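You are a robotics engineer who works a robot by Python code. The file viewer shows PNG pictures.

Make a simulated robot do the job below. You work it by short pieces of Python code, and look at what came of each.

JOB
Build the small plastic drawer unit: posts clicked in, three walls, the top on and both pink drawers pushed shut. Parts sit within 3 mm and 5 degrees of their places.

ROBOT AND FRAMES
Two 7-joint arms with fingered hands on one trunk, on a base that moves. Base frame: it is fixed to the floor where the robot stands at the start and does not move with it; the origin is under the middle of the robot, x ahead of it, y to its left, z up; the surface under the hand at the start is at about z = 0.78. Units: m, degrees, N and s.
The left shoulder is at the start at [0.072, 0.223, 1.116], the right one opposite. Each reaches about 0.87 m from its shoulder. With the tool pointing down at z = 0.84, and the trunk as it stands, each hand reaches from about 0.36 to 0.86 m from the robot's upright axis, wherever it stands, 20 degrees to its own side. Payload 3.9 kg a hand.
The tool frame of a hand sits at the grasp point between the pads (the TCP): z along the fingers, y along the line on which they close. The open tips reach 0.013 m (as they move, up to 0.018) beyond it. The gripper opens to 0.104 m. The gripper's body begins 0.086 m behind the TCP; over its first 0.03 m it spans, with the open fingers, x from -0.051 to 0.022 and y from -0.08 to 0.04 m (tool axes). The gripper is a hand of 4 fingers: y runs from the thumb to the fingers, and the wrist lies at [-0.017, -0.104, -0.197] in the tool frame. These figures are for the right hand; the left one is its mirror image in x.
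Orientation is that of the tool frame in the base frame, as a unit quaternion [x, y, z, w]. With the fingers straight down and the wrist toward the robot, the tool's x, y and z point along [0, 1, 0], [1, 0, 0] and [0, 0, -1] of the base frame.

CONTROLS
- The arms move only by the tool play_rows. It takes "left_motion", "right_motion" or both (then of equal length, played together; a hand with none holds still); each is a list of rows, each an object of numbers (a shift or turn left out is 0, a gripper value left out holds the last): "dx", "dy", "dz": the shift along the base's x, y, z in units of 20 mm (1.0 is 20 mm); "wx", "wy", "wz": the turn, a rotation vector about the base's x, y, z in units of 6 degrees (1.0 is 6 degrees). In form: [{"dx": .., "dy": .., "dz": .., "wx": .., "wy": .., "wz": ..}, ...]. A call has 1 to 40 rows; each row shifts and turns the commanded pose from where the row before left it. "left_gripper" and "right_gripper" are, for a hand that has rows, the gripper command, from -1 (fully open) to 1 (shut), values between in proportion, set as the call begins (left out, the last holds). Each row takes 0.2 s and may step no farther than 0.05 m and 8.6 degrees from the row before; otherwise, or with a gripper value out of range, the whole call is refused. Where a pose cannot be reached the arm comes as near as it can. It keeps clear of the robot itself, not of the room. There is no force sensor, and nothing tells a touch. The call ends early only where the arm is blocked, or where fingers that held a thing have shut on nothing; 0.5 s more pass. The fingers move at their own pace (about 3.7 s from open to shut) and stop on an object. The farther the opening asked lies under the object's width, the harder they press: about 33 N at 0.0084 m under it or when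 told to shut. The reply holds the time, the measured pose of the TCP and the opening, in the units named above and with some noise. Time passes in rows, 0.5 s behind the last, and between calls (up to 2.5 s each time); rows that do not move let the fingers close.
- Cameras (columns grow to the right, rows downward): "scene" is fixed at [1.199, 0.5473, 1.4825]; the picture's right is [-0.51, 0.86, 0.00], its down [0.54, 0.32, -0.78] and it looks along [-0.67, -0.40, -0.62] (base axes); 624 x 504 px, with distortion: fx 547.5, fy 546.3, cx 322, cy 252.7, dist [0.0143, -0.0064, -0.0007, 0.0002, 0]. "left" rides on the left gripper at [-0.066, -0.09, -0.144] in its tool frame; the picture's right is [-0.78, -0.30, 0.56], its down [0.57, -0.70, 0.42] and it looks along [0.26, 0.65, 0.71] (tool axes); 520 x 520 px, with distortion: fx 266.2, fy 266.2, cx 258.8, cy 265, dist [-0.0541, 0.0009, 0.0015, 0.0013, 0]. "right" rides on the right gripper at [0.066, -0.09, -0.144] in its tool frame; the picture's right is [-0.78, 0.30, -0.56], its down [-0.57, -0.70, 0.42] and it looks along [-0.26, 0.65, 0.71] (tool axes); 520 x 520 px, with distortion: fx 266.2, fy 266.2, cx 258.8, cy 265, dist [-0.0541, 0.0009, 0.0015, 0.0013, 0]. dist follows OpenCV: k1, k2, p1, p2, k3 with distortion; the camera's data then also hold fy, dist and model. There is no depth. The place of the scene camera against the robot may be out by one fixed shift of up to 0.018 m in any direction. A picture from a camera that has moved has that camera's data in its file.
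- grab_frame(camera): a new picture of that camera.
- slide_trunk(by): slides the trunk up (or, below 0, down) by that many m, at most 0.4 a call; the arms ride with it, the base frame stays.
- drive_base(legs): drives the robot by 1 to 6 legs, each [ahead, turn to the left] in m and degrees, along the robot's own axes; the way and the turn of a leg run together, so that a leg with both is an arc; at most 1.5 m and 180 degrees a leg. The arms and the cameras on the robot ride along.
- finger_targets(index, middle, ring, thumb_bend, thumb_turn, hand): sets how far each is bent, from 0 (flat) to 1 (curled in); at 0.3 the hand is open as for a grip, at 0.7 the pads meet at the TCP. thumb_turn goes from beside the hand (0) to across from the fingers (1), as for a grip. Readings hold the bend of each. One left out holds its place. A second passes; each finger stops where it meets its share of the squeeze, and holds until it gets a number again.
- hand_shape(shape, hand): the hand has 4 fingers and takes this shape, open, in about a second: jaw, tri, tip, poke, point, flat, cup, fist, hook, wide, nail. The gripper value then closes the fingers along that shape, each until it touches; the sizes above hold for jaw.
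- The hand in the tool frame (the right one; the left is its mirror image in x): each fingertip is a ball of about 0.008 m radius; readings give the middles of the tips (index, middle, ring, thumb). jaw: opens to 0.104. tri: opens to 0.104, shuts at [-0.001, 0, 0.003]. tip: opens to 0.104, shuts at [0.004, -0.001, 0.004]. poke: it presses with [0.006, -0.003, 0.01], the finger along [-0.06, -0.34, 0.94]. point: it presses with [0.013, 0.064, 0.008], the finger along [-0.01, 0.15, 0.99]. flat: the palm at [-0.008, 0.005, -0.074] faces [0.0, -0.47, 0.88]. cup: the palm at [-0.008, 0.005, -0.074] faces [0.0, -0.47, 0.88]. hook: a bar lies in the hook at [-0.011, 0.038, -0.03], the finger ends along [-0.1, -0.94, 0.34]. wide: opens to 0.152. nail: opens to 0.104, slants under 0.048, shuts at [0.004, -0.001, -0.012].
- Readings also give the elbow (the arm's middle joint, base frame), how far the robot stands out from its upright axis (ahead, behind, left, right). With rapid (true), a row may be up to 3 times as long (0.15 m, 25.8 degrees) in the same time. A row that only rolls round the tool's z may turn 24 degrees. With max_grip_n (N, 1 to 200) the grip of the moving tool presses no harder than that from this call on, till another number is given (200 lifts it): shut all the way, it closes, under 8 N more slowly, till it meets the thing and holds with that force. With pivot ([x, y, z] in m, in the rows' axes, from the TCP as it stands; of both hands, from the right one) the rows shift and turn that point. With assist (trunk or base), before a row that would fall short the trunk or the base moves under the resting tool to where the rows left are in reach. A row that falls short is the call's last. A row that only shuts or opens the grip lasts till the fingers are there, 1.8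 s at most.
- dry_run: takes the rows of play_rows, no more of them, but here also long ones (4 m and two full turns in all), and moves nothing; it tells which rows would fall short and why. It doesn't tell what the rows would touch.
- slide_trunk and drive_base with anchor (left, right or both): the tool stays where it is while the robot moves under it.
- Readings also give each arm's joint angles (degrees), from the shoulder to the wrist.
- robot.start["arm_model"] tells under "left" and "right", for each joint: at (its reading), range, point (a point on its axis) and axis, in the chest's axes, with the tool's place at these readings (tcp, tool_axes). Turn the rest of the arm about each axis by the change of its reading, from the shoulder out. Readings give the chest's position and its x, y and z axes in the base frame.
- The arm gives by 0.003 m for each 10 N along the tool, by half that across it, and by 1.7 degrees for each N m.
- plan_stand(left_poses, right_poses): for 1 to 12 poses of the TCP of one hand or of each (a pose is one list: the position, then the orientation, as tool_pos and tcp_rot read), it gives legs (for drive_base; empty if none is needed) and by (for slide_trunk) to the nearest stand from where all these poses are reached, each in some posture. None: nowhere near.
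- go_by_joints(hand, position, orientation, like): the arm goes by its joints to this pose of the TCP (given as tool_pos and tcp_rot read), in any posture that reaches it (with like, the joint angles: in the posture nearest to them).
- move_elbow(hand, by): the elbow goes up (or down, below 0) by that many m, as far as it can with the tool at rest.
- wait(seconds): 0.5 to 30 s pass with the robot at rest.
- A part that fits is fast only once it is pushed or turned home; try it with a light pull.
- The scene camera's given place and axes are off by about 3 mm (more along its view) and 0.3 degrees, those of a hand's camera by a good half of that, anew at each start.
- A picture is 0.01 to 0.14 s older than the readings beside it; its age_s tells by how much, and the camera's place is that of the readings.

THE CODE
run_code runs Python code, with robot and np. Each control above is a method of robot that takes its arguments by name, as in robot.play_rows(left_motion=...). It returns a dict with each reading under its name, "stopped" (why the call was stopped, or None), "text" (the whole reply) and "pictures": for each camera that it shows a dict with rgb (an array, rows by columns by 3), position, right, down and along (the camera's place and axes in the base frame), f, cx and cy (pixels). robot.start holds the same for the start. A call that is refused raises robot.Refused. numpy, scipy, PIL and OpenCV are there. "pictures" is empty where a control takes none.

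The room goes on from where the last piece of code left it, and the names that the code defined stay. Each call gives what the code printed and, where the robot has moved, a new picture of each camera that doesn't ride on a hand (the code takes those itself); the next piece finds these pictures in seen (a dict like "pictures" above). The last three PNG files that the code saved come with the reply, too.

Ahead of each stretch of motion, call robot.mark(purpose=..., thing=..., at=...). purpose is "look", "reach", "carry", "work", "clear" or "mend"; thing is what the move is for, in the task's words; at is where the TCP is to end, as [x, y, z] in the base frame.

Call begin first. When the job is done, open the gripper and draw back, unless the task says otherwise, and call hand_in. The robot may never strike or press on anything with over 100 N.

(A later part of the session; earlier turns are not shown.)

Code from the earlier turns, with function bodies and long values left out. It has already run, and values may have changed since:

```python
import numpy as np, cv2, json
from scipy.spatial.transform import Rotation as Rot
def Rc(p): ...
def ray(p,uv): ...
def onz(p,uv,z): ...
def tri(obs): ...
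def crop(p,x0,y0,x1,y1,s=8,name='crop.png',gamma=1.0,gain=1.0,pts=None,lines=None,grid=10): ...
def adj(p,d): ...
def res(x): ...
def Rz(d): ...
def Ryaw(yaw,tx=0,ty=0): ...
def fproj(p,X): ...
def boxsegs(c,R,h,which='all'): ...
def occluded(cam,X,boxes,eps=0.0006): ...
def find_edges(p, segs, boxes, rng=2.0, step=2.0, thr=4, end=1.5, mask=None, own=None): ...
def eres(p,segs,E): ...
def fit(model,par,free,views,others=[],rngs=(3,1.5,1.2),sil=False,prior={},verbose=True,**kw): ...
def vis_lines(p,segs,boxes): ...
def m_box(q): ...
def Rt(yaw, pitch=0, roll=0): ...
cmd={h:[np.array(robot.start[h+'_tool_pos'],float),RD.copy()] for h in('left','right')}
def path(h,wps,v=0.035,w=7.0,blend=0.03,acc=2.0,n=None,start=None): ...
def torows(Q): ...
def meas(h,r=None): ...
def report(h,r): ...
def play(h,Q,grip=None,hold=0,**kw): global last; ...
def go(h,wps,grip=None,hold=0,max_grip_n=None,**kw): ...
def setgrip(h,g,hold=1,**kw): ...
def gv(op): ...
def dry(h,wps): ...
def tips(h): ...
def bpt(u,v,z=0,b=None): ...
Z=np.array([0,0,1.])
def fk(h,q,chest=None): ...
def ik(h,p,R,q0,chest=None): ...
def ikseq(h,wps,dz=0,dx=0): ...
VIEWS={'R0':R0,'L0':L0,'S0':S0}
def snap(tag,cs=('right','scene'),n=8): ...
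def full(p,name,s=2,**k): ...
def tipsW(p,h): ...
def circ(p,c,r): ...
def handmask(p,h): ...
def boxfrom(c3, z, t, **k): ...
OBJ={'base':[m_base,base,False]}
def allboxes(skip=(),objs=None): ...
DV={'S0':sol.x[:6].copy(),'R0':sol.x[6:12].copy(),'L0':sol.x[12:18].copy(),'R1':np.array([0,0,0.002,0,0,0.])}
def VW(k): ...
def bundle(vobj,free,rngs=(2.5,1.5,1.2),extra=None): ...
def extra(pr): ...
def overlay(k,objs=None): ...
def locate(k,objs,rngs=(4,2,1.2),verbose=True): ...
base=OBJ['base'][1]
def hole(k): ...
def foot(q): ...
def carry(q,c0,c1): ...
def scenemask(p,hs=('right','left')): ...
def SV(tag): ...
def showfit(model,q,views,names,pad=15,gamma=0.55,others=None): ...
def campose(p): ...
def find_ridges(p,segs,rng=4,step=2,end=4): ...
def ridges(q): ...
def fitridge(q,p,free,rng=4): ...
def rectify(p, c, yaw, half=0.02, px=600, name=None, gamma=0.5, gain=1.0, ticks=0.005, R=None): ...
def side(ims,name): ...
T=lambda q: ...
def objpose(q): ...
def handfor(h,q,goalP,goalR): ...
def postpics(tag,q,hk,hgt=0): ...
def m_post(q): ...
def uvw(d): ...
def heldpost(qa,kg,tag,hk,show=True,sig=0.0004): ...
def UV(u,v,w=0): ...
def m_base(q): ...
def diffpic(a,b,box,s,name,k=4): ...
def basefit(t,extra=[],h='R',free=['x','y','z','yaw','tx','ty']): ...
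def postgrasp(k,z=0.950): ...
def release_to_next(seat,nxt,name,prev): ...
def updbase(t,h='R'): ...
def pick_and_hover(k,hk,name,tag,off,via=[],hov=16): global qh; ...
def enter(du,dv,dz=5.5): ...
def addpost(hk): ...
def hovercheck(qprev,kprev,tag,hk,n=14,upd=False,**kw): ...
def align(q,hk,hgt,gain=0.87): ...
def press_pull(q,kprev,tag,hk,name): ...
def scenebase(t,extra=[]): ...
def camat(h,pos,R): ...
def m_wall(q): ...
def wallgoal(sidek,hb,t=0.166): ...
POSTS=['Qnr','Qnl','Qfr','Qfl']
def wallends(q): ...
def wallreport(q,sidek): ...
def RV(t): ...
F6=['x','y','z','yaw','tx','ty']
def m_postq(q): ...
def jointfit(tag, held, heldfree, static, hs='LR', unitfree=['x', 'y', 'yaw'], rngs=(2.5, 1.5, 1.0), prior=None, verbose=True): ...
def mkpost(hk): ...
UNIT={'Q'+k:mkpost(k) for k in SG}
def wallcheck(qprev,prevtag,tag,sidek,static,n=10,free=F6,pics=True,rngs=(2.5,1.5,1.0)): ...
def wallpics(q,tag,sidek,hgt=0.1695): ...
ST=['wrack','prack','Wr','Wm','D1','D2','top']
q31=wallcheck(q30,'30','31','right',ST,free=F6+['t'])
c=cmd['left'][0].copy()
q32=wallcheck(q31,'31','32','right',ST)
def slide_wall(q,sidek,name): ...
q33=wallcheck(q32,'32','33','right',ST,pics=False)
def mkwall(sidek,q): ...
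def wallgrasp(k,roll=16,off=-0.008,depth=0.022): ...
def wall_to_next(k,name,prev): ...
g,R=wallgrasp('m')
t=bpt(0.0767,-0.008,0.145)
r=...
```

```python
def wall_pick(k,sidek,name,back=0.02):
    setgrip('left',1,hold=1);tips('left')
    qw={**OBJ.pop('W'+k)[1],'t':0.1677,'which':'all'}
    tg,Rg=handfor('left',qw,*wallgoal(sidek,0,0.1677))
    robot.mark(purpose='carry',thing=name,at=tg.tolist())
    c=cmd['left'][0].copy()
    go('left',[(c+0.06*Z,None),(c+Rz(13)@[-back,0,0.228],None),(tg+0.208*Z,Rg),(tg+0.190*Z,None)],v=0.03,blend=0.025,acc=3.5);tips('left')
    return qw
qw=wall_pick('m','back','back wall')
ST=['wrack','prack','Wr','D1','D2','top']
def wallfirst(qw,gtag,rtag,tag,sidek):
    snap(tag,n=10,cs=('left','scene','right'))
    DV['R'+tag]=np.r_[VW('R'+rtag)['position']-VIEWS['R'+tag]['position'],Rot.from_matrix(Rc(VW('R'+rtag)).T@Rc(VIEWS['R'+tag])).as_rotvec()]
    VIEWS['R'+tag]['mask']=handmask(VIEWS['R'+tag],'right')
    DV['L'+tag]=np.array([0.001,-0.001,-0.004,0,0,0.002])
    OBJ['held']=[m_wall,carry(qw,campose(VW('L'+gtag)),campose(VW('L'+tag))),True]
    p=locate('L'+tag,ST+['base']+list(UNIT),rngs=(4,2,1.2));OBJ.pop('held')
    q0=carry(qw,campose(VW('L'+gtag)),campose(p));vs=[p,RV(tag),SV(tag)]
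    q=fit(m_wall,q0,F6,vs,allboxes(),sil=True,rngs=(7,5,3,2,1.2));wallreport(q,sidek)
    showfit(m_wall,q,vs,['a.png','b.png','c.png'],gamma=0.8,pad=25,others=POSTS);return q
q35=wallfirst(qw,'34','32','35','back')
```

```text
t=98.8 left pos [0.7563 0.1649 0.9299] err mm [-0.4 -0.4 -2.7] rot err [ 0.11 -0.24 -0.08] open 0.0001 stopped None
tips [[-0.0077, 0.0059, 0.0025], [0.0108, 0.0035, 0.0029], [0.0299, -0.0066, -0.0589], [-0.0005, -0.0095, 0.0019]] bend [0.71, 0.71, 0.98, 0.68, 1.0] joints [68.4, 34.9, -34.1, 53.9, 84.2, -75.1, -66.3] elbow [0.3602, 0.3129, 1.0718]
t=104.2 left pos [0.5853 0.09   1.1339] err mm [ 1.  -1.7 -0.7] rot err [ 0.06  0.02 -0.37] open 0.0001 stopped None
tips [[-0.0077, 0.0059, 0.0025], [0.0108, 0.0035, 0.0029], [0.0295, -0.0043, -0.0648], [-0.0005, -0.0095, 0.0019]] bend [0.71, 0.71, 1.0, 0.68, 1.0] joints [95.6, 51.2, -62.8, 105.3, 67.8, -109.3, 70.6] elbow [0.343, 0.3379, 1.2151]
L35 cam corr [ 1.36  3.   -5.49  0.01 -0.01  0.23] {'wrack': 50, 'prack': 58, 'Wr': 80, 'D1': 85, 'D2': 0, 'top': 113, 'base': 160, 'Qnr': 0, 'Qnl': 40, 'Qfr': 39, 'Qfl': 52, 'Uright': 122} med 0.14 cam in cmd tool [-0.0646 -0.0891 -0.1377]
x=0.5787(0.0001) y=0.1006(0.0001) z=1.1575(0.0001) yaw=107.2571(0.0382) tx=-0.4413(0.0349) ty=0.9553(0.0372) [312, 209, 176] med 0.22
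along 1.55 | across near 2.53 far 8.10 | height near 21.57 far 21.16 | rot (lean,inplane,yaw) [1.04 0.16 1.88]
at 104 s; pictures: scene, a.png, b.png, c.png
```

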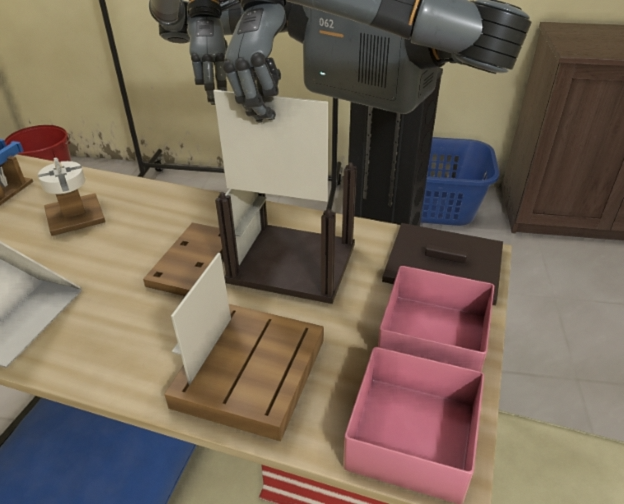

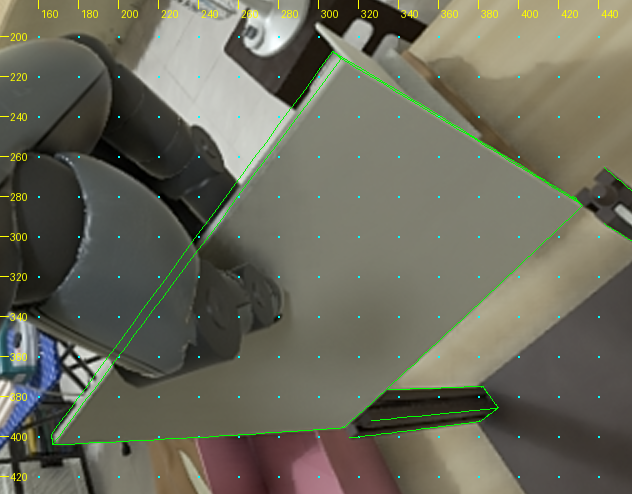

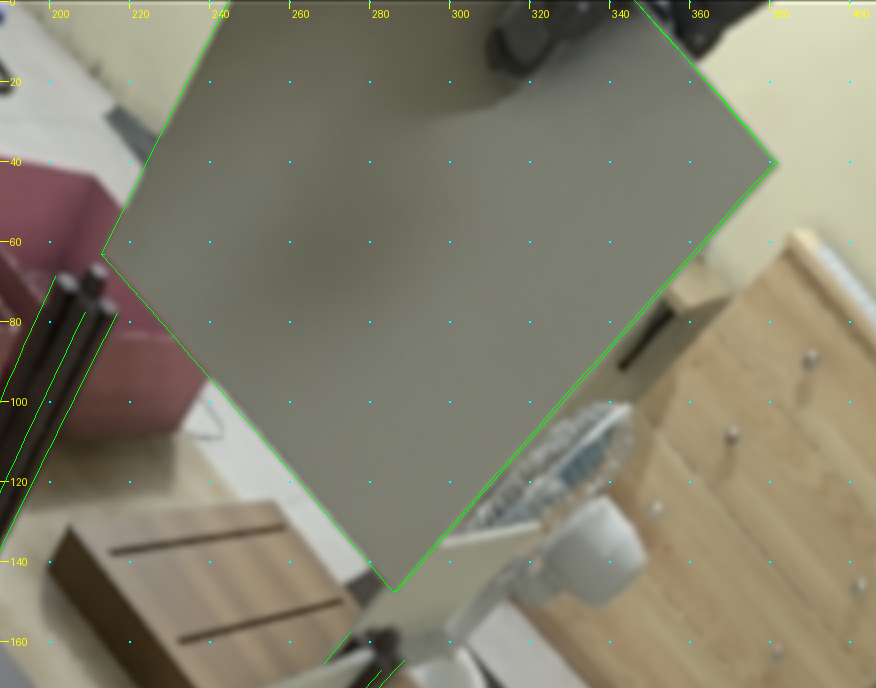

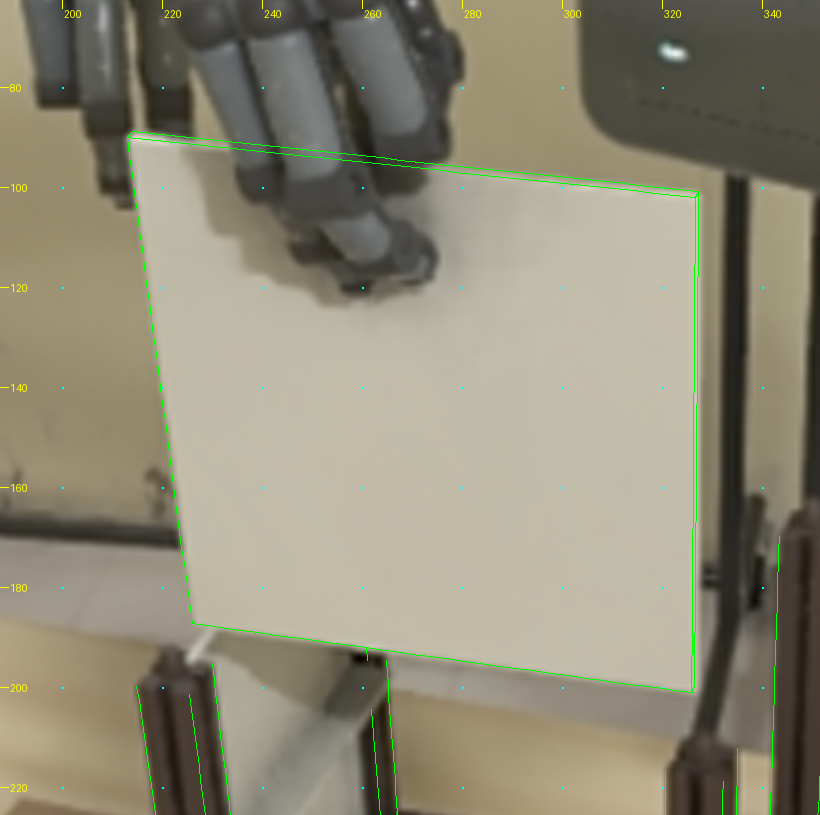

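```python
q35=jointfit('35',[m_wall,q35],F6+['d','t'],ST,verbose=False);wallreport(q35,'back');print(q35['d'],q35['t'],base['x'],base['y'],base['yaw'])
s,R=handfor('left',q35,*wallgoal('back',0.1695+0.004,q35['t']))
go('left',[(s+0.010*Z,R),(s,None)],n=5,blend=0.004)
q36=wallcheck(q35,'35','36','back',ST,free=F6+['t','d'])
side([rectify(VW('L36'),hole(k)+0.1695*Z,base['yaw']+90,px=450,gamma=.7,gain=1.2) for k in('fr','fl')],'b.png')
```

```text
along 2.34 | across near 2.57 far 7.89 | height near 20.68 far 20.81 | rot (lean,inplane,yaw) [ 0.87 -0.03  1.79]
0.17043955778221875 0.16740017797733667 0.5071130329584536 0.07867030713779204 15.370437665793181
t=105.7 left pos [0.5888 0.0896 1.1172] err mm [ 1.3 -0.5 -0.8] rot err [ 0.08  0.1  -0.08] open 0.0001 stopped None
unit {'x': 0.5071, 'y': 0.0787, 'yaw': 15.3699} held {'x': 0.5826, 'y': 0.0985, 'z': 1.1414, 'yaw': 105.6372, 'tx': 0.1345, 'ty': 0.0056, 't': 0.1672, 'd': 0.1704}
  L36 [ 0.13  3.51 -4.7   0.01 -0.1   0.2 ] {'base': (198, 0.1), 'Qnl': (30, 0.13), 'Qfr': (59, 0.46), 'Qfl': (70, 0.2), 'Uright': (159, 0.1), 'held': (331, 0.2)}
  R36 [-0.2  -0.02  0.74  0.08 -0.14 -0.  ] {'base': (226, 0.17), 'Qnr': (84, 0.09), 'Qnl': (99, 0.14), 'Qfr': (35, 0.25), 'Qfl': (79, 0.18), 'Uright': (59, 0.07), 'held': (232, 0.3)}
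  S36  {'base': (183, 0.13), 'Qnr': (15, 0.16), 'Qnl': (79, 0.14), 'Qfr': (69, 0.2), 'Qfl': (72, 0.06), 'Uright': (30, 0.13), 'held': (211, 0.11)}
along -0.56 | across near -1.72 far -0.92 | height near 5.56 far 5.94 | rot (lean,inplane,yaw) [-0.03 -0.13  0.27]
at 106 s; pictures: scene, a.png, b.png
```

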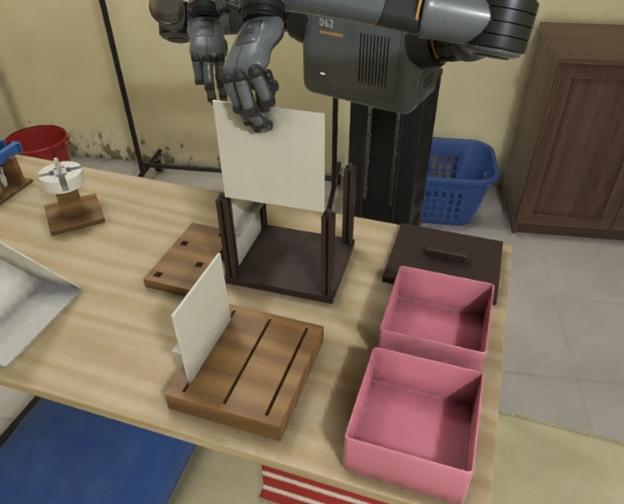

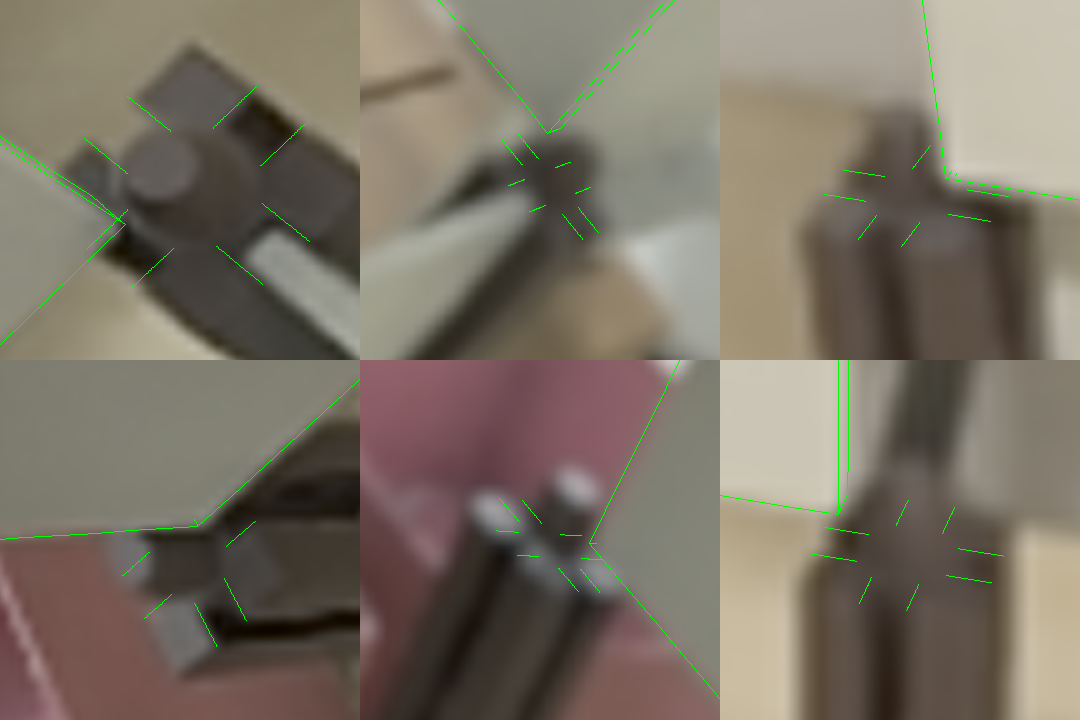

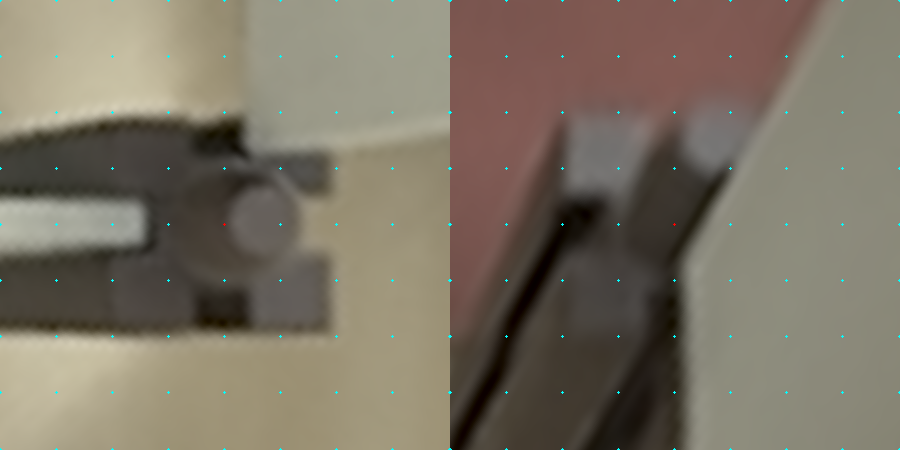

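```python
def wall_enter(q,sidek,gain=0.88,to=-3.6):
    e=wallreport(q,sidek);h0=(e[0][2]+e[1][2])/2
    s,R=handfor('left',q,*wallgoal(sidek,0.1695+h0*1e-3,q['t']));Rg=wallgoal(sidek,0)[1];d=Rg@np.array([(e[0][0]+e[1][0])/2,(e[0][1]+e[1][1])/2,0])*1e-3
    s=s+(1-gain)*d
    go('left',[(s-(h0-2.5)*1e-3*Z,R),(s+(to-h0)*1e-3*Z,None)],n=6,blend=0.001)
wall_enter(q36,'back')
q37=wallcheck(q36,'36','37','back',ST)
```

```text
along -0.56 | across near -1.72 far -0.92 | height near 5.56 far 5.94 | rot (lean,inplane,yaw) [-0.03 -0.13  0.27]
t=107.1 left pos [0.5854 0.0907 1.1071] err mm [-0.8  0.2 -1.6] rot err [ 0.21  0.18 -0.3 ] open 0.0001 stopped None
unit {'x': 0.5072, 'y': 0.0787, 'yaw': 15.4018} held {'x': 0.5804, 'y': 0.0995, 'z': 1.1308, 'yaw': 105.0681, 'tx': -0.053, 'ty': -0.1468}
  L37 [ 2.5   3.35 -3.96 -0.1   0.03  0.27] {'base': (204, 0.11), 'Qnl': (31, 0.34), 'Qfr': (36, 0.22), 'Qfl': (72, 0.22), 'Uright': (175, 0.1), 'held': (321, 0.17)}
  R37 [-0.03 -0.2   1.02  0.08 -0.12  0.01] {'base': (223, 0.16), 'Qnr': (84, 0.09), 'Qnl': (99, 0.14), 'Qfr': (35, 0.24), 'Qfl': (76, 0.17), 'Uright': (59, 0.08), 'held': (231, 0.22)}
  S37  {'base': (183, 0.14), 'Qnr': (12, 0.13), 'Qnl': (79, 0.15), 'Qfr': (66, 0.16), 'Qfl': (69, 0.06), 'Uright': (26, 0.08), 'held': (204, 0.16)}
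along 0.40 | across near 0.77 far -0.22 | height near -4.68 far -4.94 | rot (lean,inplane,yaw) [-0.13  0.09 -0.33]
at 107 s; pictures: scene, a.png
```

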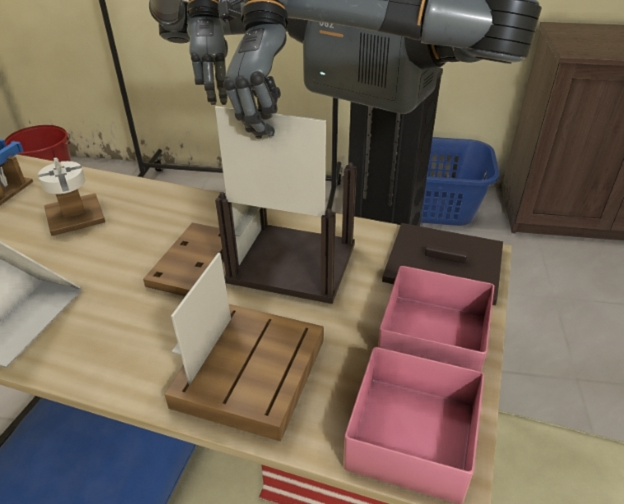

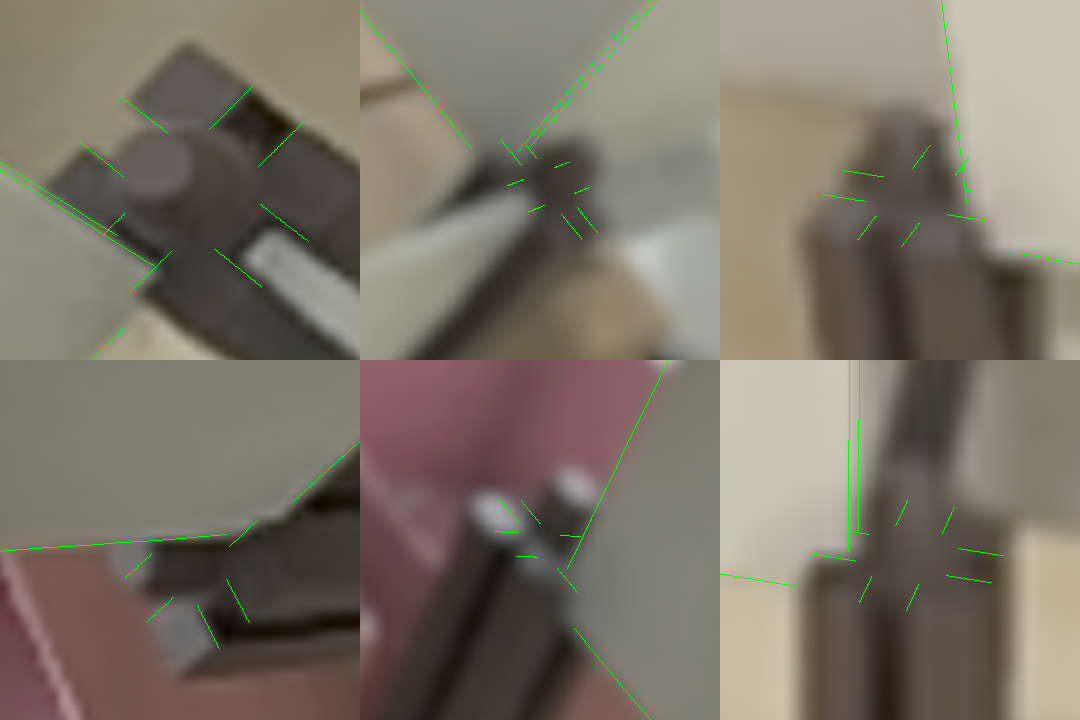

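```python
def slide_wall(q,sidek):
    s,R=handfor('left',q,*wallgoal(sidek,-0.001,q['t']))
    go('left',[(s+0.14*Z,R),(s,None)],v=0.016,acc=2.5);return s
seatw=slide_wall(q37,'back')
q38=wallcheck(q37,'37','38','back',ST,pics=False)
side([crop(VW('L38'),120,150,480,460,2,None,gamma=0.7,grid=0),crop(VW('R38'),80,40,320,280,2,None,gamma=0.7,grid=0)],'a.png')
```

```text
t=109.9 left pos [0.5865 0.09   0.943 ] err mm [-0.5 -0.1  0.1] rot err [ 0.01 -0.21 -0.17] open 0.0001 stopped None
unit {'x': 0.5072, 'y': 0.0786, 'yaw': 15.3556} held {'x': 0.581, 'y': 0.0975, 'z': 0.9677, 'yaw': 105.3385, 'tx': 0.2051, 'ty': -0.317}
  L38 [ 1.91  2.25 -3.75  0.06 -0.08  0.19] {'base': (186, 0.11), 'Qfr': (119, 0.21), 'Qfl': (81, 0.09), 'Uright': (372, 0.15), 'held': (116, 0.05)}
  R38 [ 0.46 -1.26  3.98 -0.15  0.01  0.04] {'base': (198, 0.16), 'Qnr': (70, 0.19), 'Qnl': (83, 0.14), 'Qfr': (32, 0.19), 'Qfl': (47, 0.12), 'Uright': (59, 0.17), 'held': (49, 0.41)}
  S38  {'base': (120, 0.16), 'Qnl': (79, 0.18), 'Qfr': (33, 0.13), 'Qfl': (48, 0.09), 'Uright': (5, 0.43), 'held': (64, 0.09)}
along -0.91 | across near -0.49 far -0.54 | height near -168.09 far -167.75 | rot (lean,inplane,yaw) [-0.36 -0.11 -0.02]
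at 110 s; pictures: scene, a.png
```

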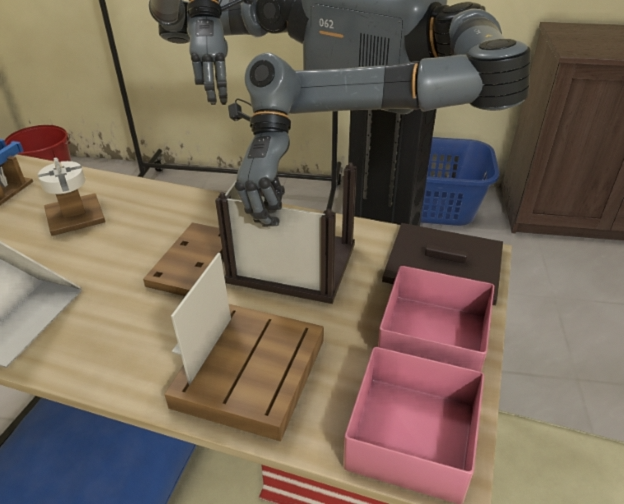

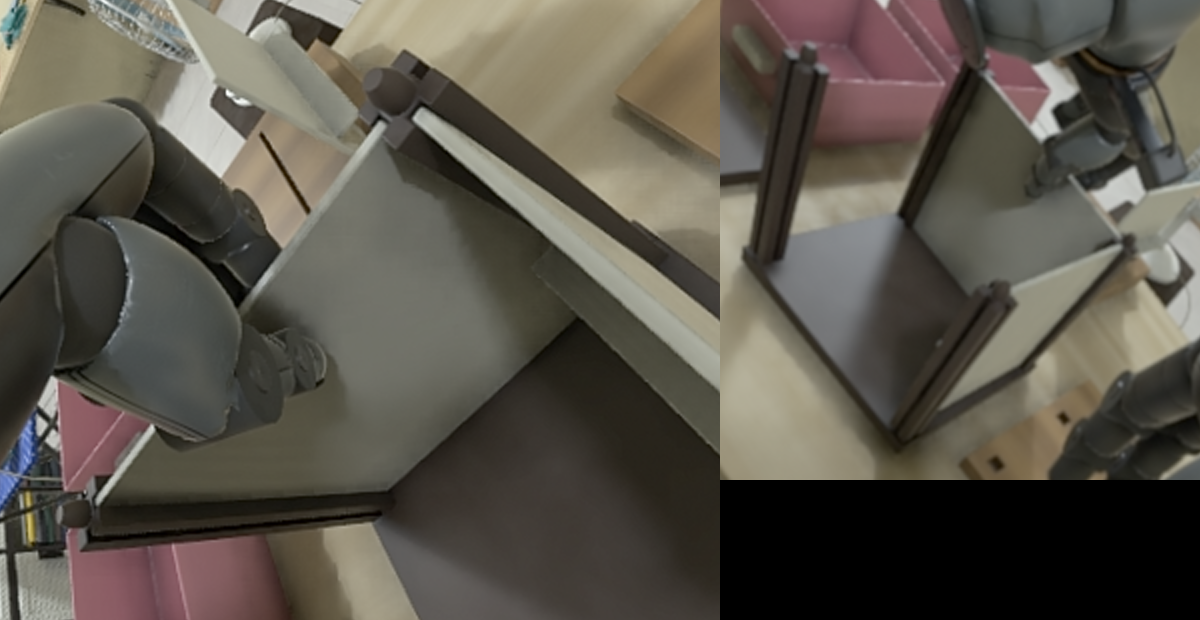

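```python
UNIT['Uback']=mkwall('back',q38);OBJ['Uback']=UNIT['Uback'](base)
OBJ['wrack'][1]=fit(m_box,OBJ['wrack'][1],['x','y','yaw'],[SV('38')],allboxes(['wrack']),rngs=(1.5,1))
OBJ['Wr'][1]=fit(m_wall,OBJ['Wr'][1],['x','y','yaw'],[SV('38'),VW('L38')],allboxes(['Wr']),sil=True,rngs=(1.5,1))
def wallgrasp(k,roll=16,off=-0.008,depth=0.022):
    q=OBJ['W'+k][1];return T(q)+Rz(q['yaw'])@[off,-0.0003,-depth],Rt(q['yaw']-90-6.3,0,roll)
g,R=wallgrasp('r');t=bpt(-0.008,0.0916,0.145)
r=dry('left',[(cmd['left'][0]+0.085*Z,None),(g+0.095*Z,R),(g,None),(g+0.06*Z,None),(g+Rz(13)@[-0.04,0,0.228],None),(t+0.208*Z,Rt(base['yaw']-96.3,0,16)),(t,None)])
if r['text'].startswith('every'):
    wall_to_next('r','second side wall','back wall');tips('left')
    snap('39',n=8,cs=('left','scene'))
    p=locate('L39',['wrack','Wr','prack','base','Qfr'],rngs=(4,2,1.2))
    crop(p,120,120,520,480,2,'a.png',gamma=0.8,lines=overlay(p),grid=0)
```

```text
x=0.7644(0.0001) y=0.1683(0.0001) yaw=13.0431(0.0486) [297] med 0.13
x=0.7790(0.0001) y=0.1026(0.0001) yaw=13.2331(0.0435) [115, 150] med 0.11
every row is in reach
left fingertips at the last pose, as now bent (base frame): [[0.47, 0.159, 0.938], [0.487, 0.163, 0.943], [0.486, 0.171, 1.012], [0.474, 0.174, 0.941]]
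t=110.4 left pos [0.5863 0.0899 0.9429] err mm [-0.7 -0.2  2. ] rot err [ 0.1  -0.28 -0.18] open 0.0001 stopped None
t=112.0 left pos [0.5866 0.0903 0.9396] err mm [-0.4  0.2 -1.3] rot err [ 0.09 -0.12 -0.16] open 0.0308 stopped None
t=116.8 left pos [0.7709 0.1008 0.9308] err mm [-0.4  0.3 -2.1] rot err [ 0.2   0.13 -0.19] open 0.031 stopped None
tips [[-0.0089, 0.024, 0.0036], [0.0107, 0.0228, 0.0039], [0.0299, -0.0072, -0.0538], [-0.0002, -0.0256, 0.0036]] bend [0.58, 0.58, 0.95, 0.58, 1.0] joints [82.0, 32.2, -60.1, 43.4, 105.2, -64.4, -67.5] elbow [0.3744, 0.2737, 1.1242]
L39 cam corr [-0.08 -2.21 -2.93  0.04 -0.07  0.27] {'wrack': 200, 'Wr': 117, 'prack': 153, 'base': 67, 'Qfr': 71} med 0.19 cam in cmd tool [-0.068  -0.0886 -0.1415]
at 117 s; pictures: scene, a.png
```

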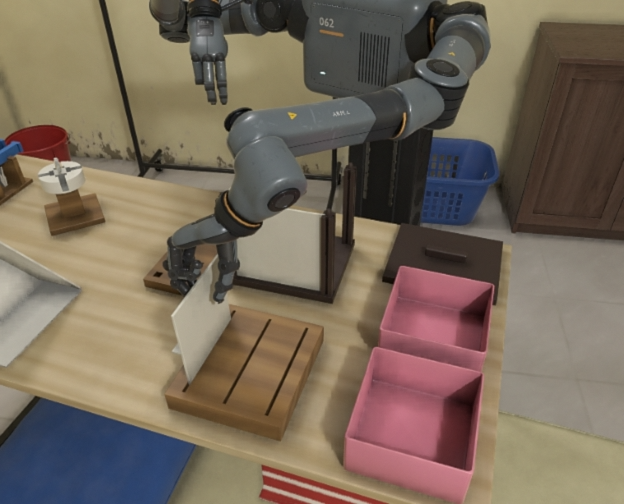

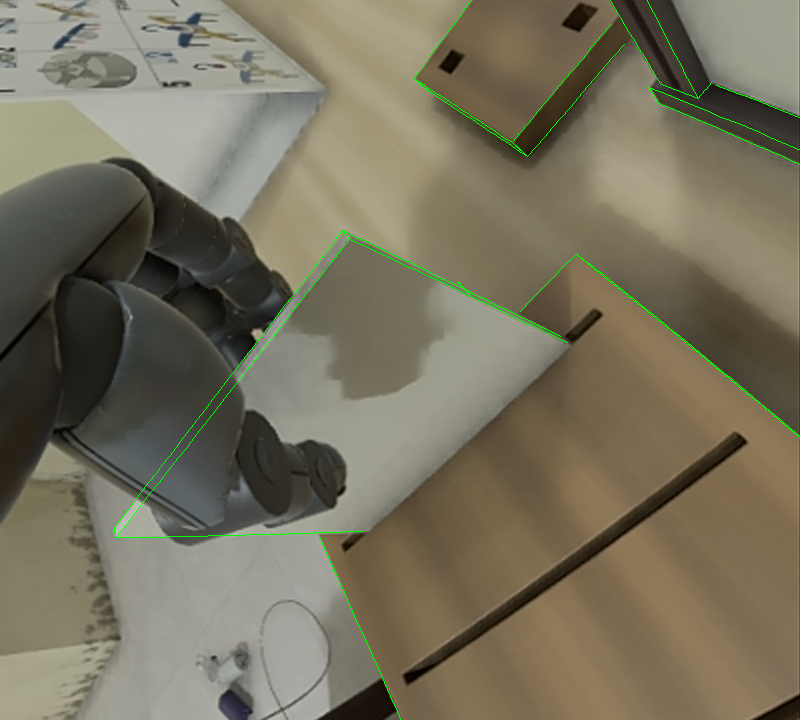

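```python
qw=wall_pick('r','left','second side wall',back=0.04)
ST=['wrack','prack','D1','D2','top']
q40=wallfirst(qw,'39','32','40','left')
```

```text
t=118.9 left pos [0.7709 0.1005 0.9307] err mm [-0.4 -0.  -2.2] rot err [ 0.11  0.01 -0.32] open 0.0 stopped None
tips [[-0.007, 0.0075, 0.0035], [0.0111, 0.0076, 0.004], [0.0301, -0.007, -0.0593], [-0.0005, -0.0062, 0.0032]] bend [0.7, 0.7, 0.98, 0.7, 1.0] joints [82.0, 32.2, -60.0, 43.4, 105.2, -64.4, -67.5] elbow [0.3744, 0.2737, 1.1242]
t=123.4 left pos [0.4734 0.1646 1.1329] err mm [-2.   0.4 -1.8] rot err [-0.1   0.16 -0.13] open 0.0 stopped None
tips [[-0.007, 0.0075, 0.0035], [0.0113, 0.0059, 0.0038], [0.0297, -0.0042, -0.0628], [-0.0005, -0.0062, 0.0032]] bend [0.7, 0.7, 1.0, 0.7, 1.0] joints [81.3, 96.8, -45.6, 125.8, 126.9, -65.3, -31.1] elbow [0.1645, 0.4831, 1.2249]
L40 cam corr [ 1.09 -4.21 -4.61  0.18 -0.01  0.3 ] {'wrack': 126, 'prack': 0, 'D1': 73, 'D2': 14, 'top': 64, 'base': 191, 'Qnr': 73, 'Qnl': 41, 'Qfr': 0, 'Qfl': 47, 'Uright': 27, 'Uback': 11} med 0.16 cam in cmd tool [-0.0669 -0.0855 -0.1406]
x=0.4840(0.0001) y=0.1652(0.0001) z=1.1571(0.0001) yaw=15.6841(0.0317) tx=1.1367(0.0274) ty=0.7010(0.0281) [266, 115, 123] med 0.17
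along -0.56 | across near 1.43 far 2.24 | height near 21.44 far 20.55 | rot (lean,inplane,yaw) [1.28 0.37 0.33]
at 123 s; pictures: scene, a.png, b.png, c.png
```

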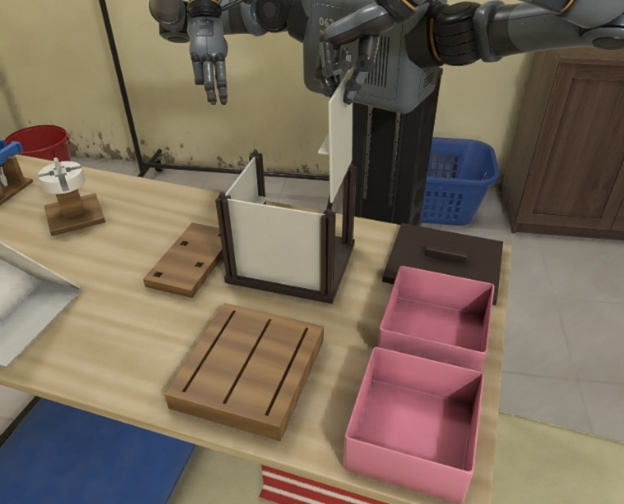

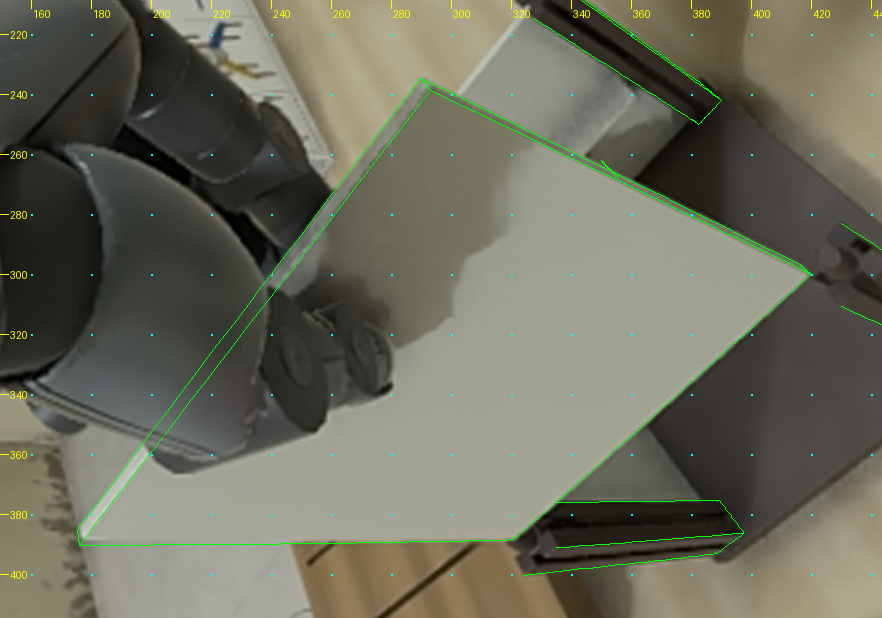

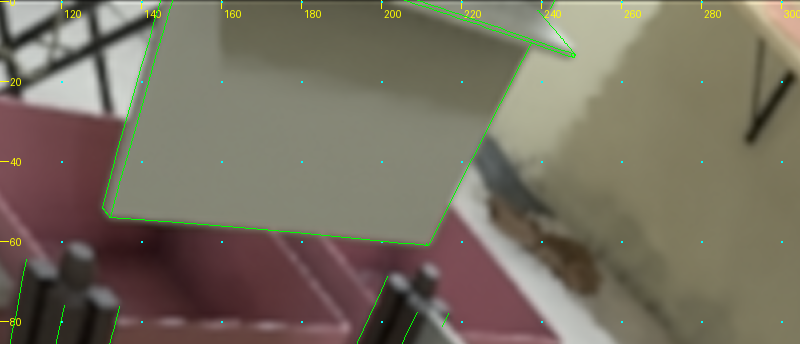

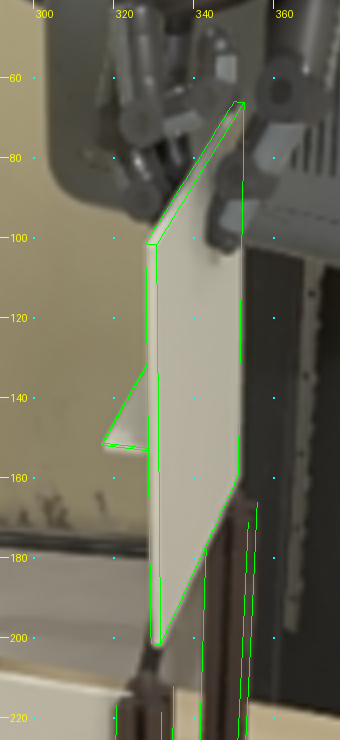

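```python
q40=jointfit('40',[m_wall,q40],F6,ST,verbose=False);wallreport(q40,'left')
s,R=handfor('left',q40,*wallgoal('left',0.1695+0.0035,q40['t']))
go('left',[(s+0.010*Z,R),(s,None)],n=5,blend=0.004)
q41=wallcheck(q40,'40','41','left',ST)
side([rectify(VW('L41'),hole(k)+0.1695*Z,base['yaw'],px=400,gamma=.7,gain=1.2) for k in('nl','fl')],'b.png')
```

```text
along -0.18 | across near 1.80 far 2.47 | height near 21.39 far 20.32 | rot (lean,inplane,yaw) [1.34 0.44 0.27]
t=124.6 left pos [0.4742 0.1655 1.1161] err mm [ 0.1  0.3 -1.2] rot err [-0.09 -0.08 -0.03] open 0.0 stopped None
unit {'x': 0.5068, 'y': 0.0786, 'yaw': 15.3498} held {'x': 0.4834, 'y': 0.1681, 'z': 1.1387, 'yaw': 15.545, 'tx': -0.0856, 'ty': 0.2287}
  L41 [ 2.03 -3.2  -3.9   0.02 -0.1   0.26] {'base': (251, 0.1), 'Qnr': (101, 0.27), 'Qnl': (63, 0.1), 'Qfl': (67, 0.19), 'Uright': (33, 0.32), 'Uback': (15, 0.61), 'held': (271, 0.14)}
  R41 [-0.83 -1.06  3.83 -0.15 -0.08 -0.02] {'base': (195, 0.16), 'Qnr': (54, 0.21), 'Qnl': (97, 0.18), 'Qfr': (40, 0.15), 'Qfl': (44, 0.18), 'Uright': (59, 0.25), 'Uback': (73, 0.67), 'held': (125, 0.14)}
  S41  {'base': (133, 0.11), 'Qnr': (25, 0.2), 'Qnl': (71, 0.15), 'Qfr': (39, 0.28), 'Qfl': (44, 0.1), 'Uright': (34, 0.38), 'Uback': (90, 0.21), 'held': (115, 0.11)}
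along 0.50 | across near 0.64 far 1.12 | height near 2.87 far 2.28 | rot (lean,inplane,yaw) [-0.02  0.24  0.2 ]
at 125 s; pictures: scene, a.png, b.png
```

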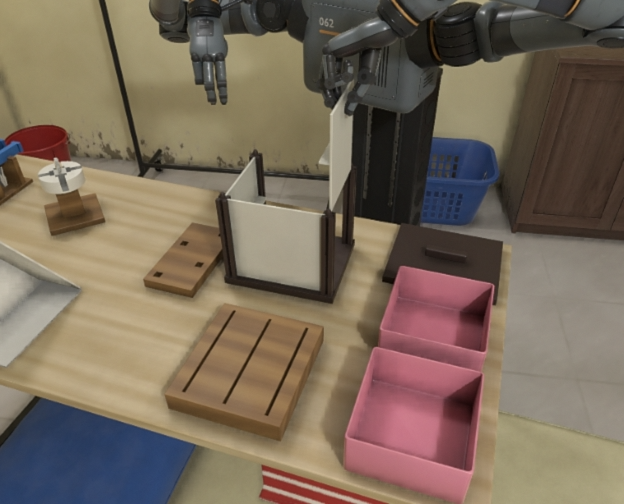

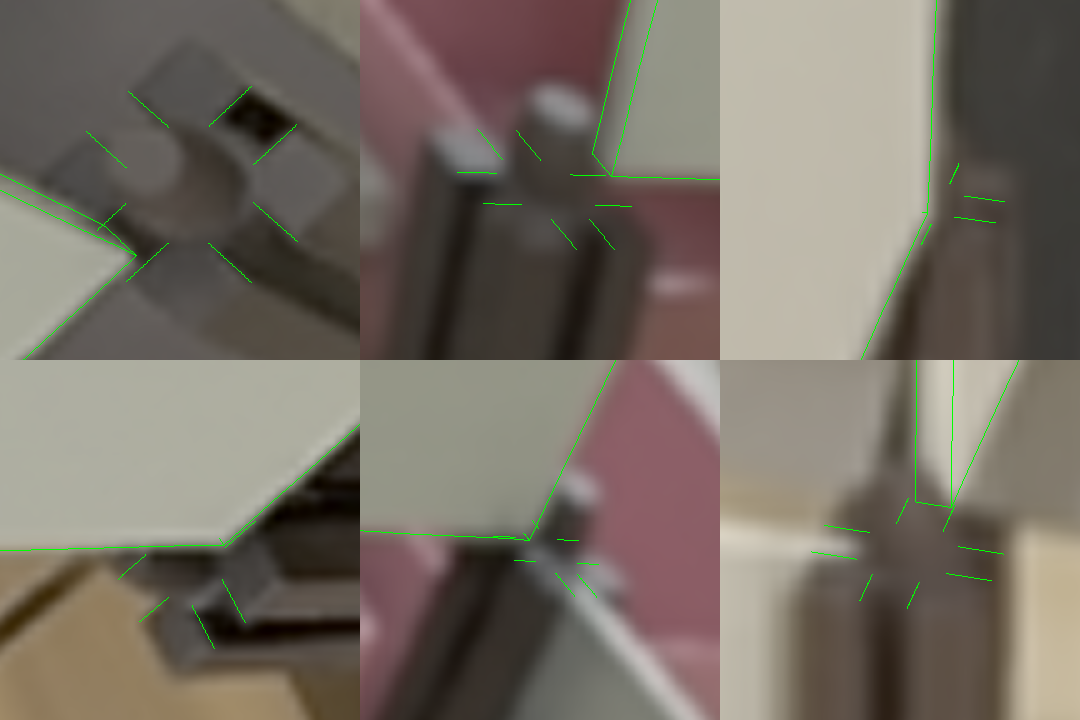

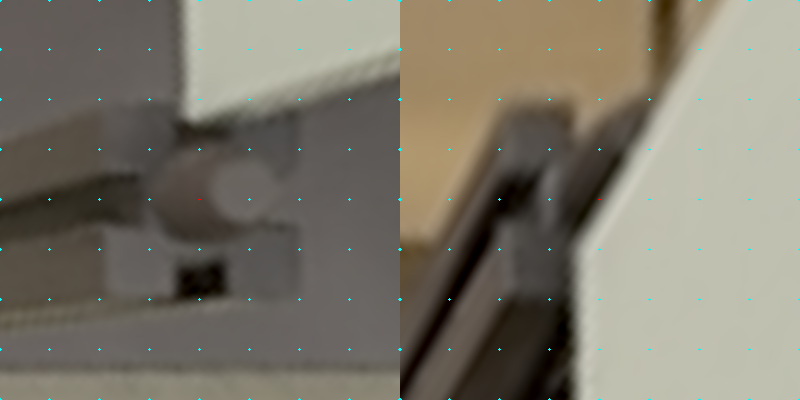

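```python
wall_enter(q41,'left',gain=0.85,to=-4)
q42=wallcheck(q41,'41','42','left',ST)
e=wallreport(q42,'left')
if max(e[0][2],e[1][2])<-2.8:
    seatw=slide_wall(q42,'left')
    q43=wallcheck(q42,'42','43','left',ST,pics=False)
    side([crop(VW('L43'),120,150,480,460,2,None,gamma=0.7,grid=0),crop(VW('R43'),80,40,320,280,2,None,gamma=0.7,grid=0)],'b.png');tips('left')
```

```text
along 0.50 | across near 0.64 far 1.12 | height near 2.87 far 2.28 | rot (lean,inplane,yaw) [-0.02  0.24  0.2 ]
t=126.1 left pos [0.472  0.1655 1.1088] err mm [-1.3  1.3 -1.9] rot err [-0.04  0.28 -0.05] open 0.0 stopped None
unit {'x': 0.5068, 'y': 0.0786, 'yaw': 15.3594} held {'x': 0.4818, 'y': 0.1674, 'z': 1.1309, 'yaw': 15.4318, 'tx': -0.1905, 'ty': -0.0523}
  L42 [ 1.1  -2.71 -4.55  0.08 -0.03  0.14] {'base': (258, 0.12), 'Qnr': (105, 0.28), 'Qnl': (65, 0.16), 'Qfl': (69, 0.17), 'Uright': (32, 0.29), 'Uback': (14, 0.63), 'held': (255, 0.14)}
  R42 [-1.07 -1.08  3.63 -0.14 -0.1  -0.03] {'base': (193, 0.15), 'Qnr': (54, 0.18), 'Qnl': (93, 0.2), 'Qfr': (42, 0.16), 'Qfl': (43, 0.17), 'Uright': (59, 0.23), 'Uback': (73, 0.73), 'held': (124, 0.14)}
  S42  {'base': (134, 0.11), 'Qnr': (25, 0.19), 'Qnl': (71, 0.13), 'Qfr': (39, 0.27), 'Qfl': (43, 0.1), 'Uright': (34, 0.38), 'Uback': (90, 0.22), 'held': (109, 0.14)}
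along -0.55 | across near 0.02 far 0.20 | height near -5.24 far -5.24 | rot (lean,inplane,yaw) [-0.2   0.    0.07]
along -0.55 | across near 0.02 far 0.20 | height near -5.24 far -5.24 | rot (lean,inplane,yaw) [-0.2   0.    0.07]
t=129.0 left pos [0.4737 0.1636 0.9452] err mm [-0.3 -0.1 -0.2] rot err [-0.07  0.13 -0.19] open 0.0 stopped None
unit {'x': 0.5068, 'y': 0.0784, 'yaw': 15.3152} held {'x': 0.4826, 'y': 0.1658, 'z': 0.9686, 'yaw': 15.3195, 'tx': 0.1631, 'ty': 0.1652}
  L43 [ 1.17 -3.33 -1.49  0.29  0.06  0.26] {'base': (292, 0.1), 'Qnr': (165, 0.25), 'Qnl': (157, 0.16), 'Qfl': (73, 0.2), 'Uright': (30, 0.93), 'Uback': (8, 0.74), 'held': (93, 0.05)}
  R43 [-0.64 -1.21  5.09 -0.2  -0.03 -0.02] {'base': (162, 0.17), 'Qnr': (55, 0.23), 'Qnl': (84, 0.16), 'Qfr': (40, 0.13), 'Qfl': (1, 0.13), 'Uright': (59, 0.44), 'Uback': (73, 0.46), 'held': (53, 0.1)}
  S43  {'base': (112, 0.09), 'Qnr': (26, 0.14), 'Qnl': (22, 0.14), 'Qfr': (39, 0.19), 'Qfl': (47, 0.14), 'Uright': (33, 0.3), 'Uback': (90, 0.22), 'held': (21, 0.29)}
along -0.63 | across near -0.25 far -0.24 | height near -167.37 far -167.66 | rot (lean,inplane,yaw) [0.2  0.12 0.  ]
tips [[-0.0062, 0.0081, 0.0036], [0.0113, 0.0059, 0.0038], [0.0302, -0.0043, -0.0638], [0.0006, -0.0077, 0.0029]] bend [0.7, 0.7, 1.0, 0.7, 1.0] joints [59.9, 98.7, -57.2, 138.9, 105.2, -39.5, -34.5] elbow [0.1511, 0.4935, 1.194]
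at 129 s; pictures: scene, a.png, b.png
```

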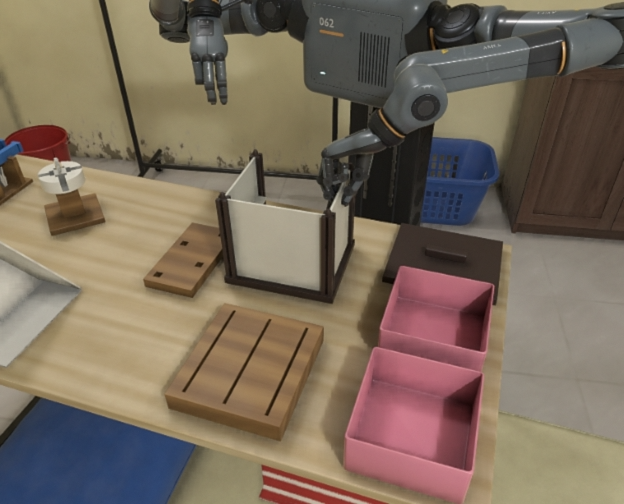

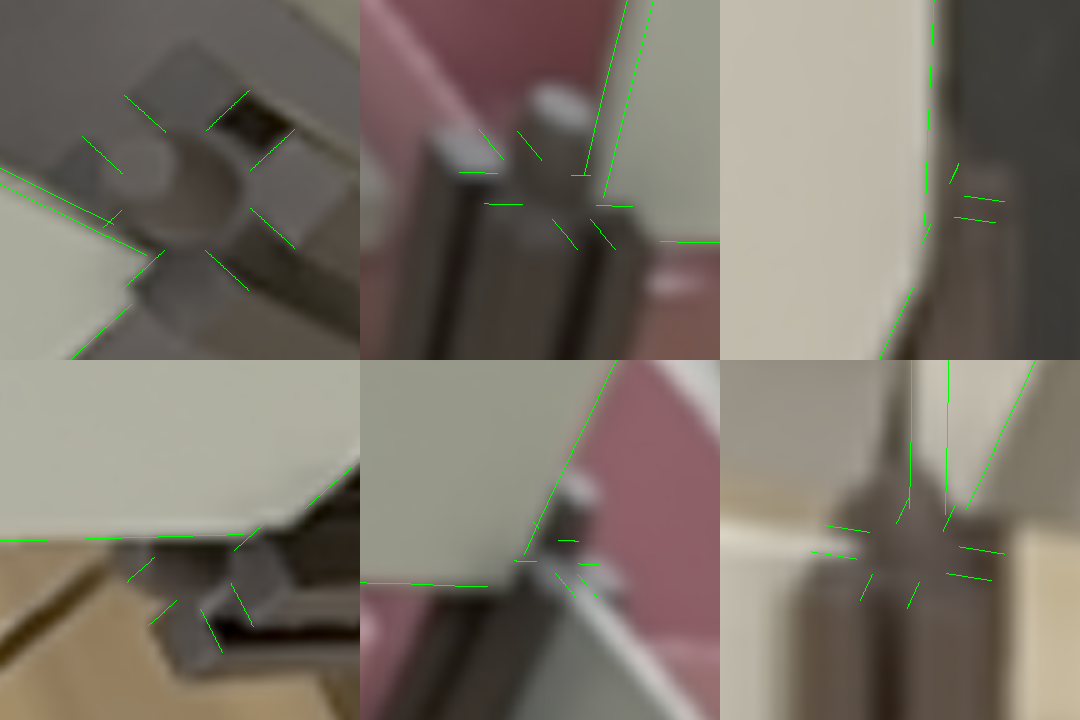

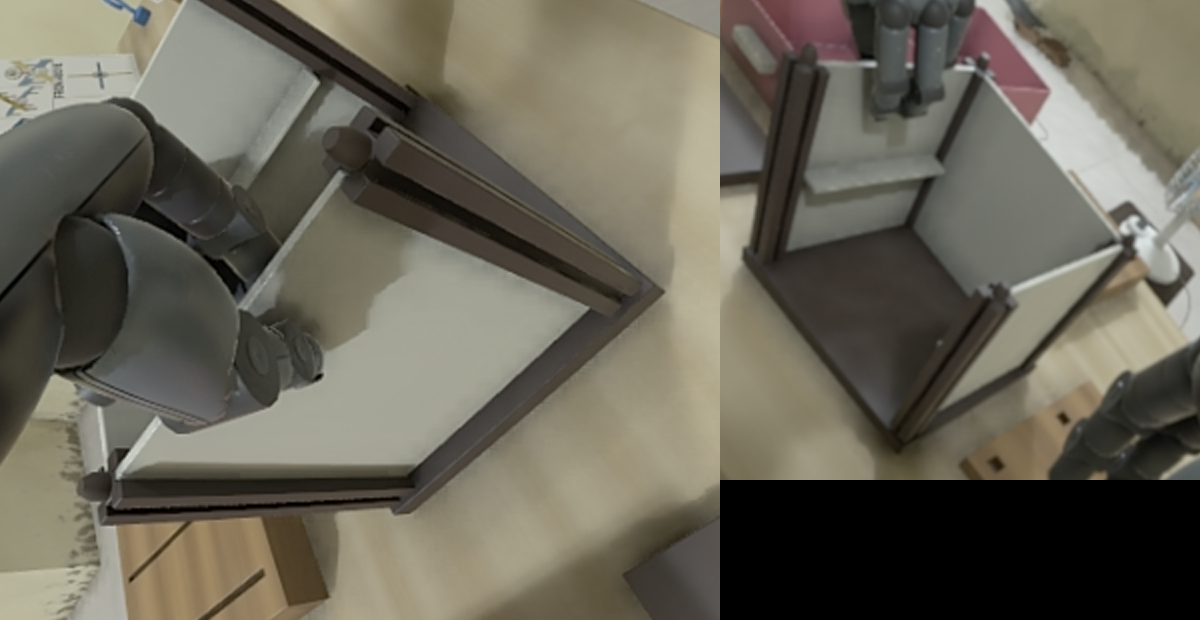

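```python
UNIT['Uleft']=mkwall('left',q43);OBJ['Uleft']=UNIT['Uleft'](base)
L0v=VW('L0');S0v=VW('S0')
print('bar ends',tri([(S0v,(426.3,247)),(L0v,(489.5,408.5))]),tri([(S0v,(466,255.3)),(L0v,(440.5,452))]))
tp=OBJ['top'][1]
bar=dict(x=tp['x'],y=tp['y'],z=0.8135,yaw=tp['yaw'],d=0.014,w=0.08,t=0.018,which='nobottom')
bar=fit(m_box,bar,['z','d','w'],[L0v,S0v,VW('R3'),VW('R4')],[],sil=True,rngs=(2.5,1.5,1),thr=1.5)
print('tab',tri([(L0v,(400.7,350.5)),(VW('R3'),(99,198))]),tri([(L0v,(374.5,375.3)),(VW('R3'),(60,172))]))
d1=OBJ['D1'][1]
def m_drawer(q):
    S_,B=m_box(q);P_,R=objpose(q)
    c=P_+R@[-q['d']/2-q['hl']/2,0,-q['hz']-q['ht']/2];h=np.array([q['hl']/2,q['hw']/2,q['ht']/2])
    return S_+boxsegs(c,R,h),B+[(c,R,h)]
def m_tab(q):
    S_,B=m_drawer(q);return S_[12:],B[1:]
dq=fit(m_tab,{**d1,'hl':0.018,'hz':0.032,'ht':0.01,'hw':0.05},['hl','hz','ht','hw'],[L0v,VW('R3'),VW('R4'),VW('R31')],m_box(d1)[1],sil=True,rngs=(3,2,1.2))
side([crop(VW('R3'),0,100,220,320,3,None,gamma=0.7,grid=20,lines=vis_lines(VW('R3'),m_tab(dq)[0]+m_box(bar)[0],m_drawer(dq)[1]+m_box(bar)[1])),crop(VW('S31'),185,10,275,130,6,None,gamma=0.6)],'a.png')
```

```text
bar ends (array([0.3612, 0.2965, 0.8137]), [array([0., 0.]), array([ 0.1, -0.1])]) (array([0.3429, 0.3708, 0.8112]), [array([0.1, 0. ]), array([ 0.1, -0.1])])
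z=0.8156(0.0003) d=0.0126(0.0002) w=0.0759(0.0004) [74, 16, 26, 33] med 0.06
tab (array([0.4601, 0.3425, 0.8318]), [array([-0. , -0.6]), array([-0.8,  0. ])]) (array([0.4484, 0.3909, 0.8288]), [array([-0. , -0.2]), array([-0.3, -0. ])])
hl=0.0170(0.0001) hz=0.0264(0.0004) ht=0.0105(0.0005) hw=0.0469(0.0003) [46, 36, 34, 28] med 0.14
at 129 s; pictures: a.png
```

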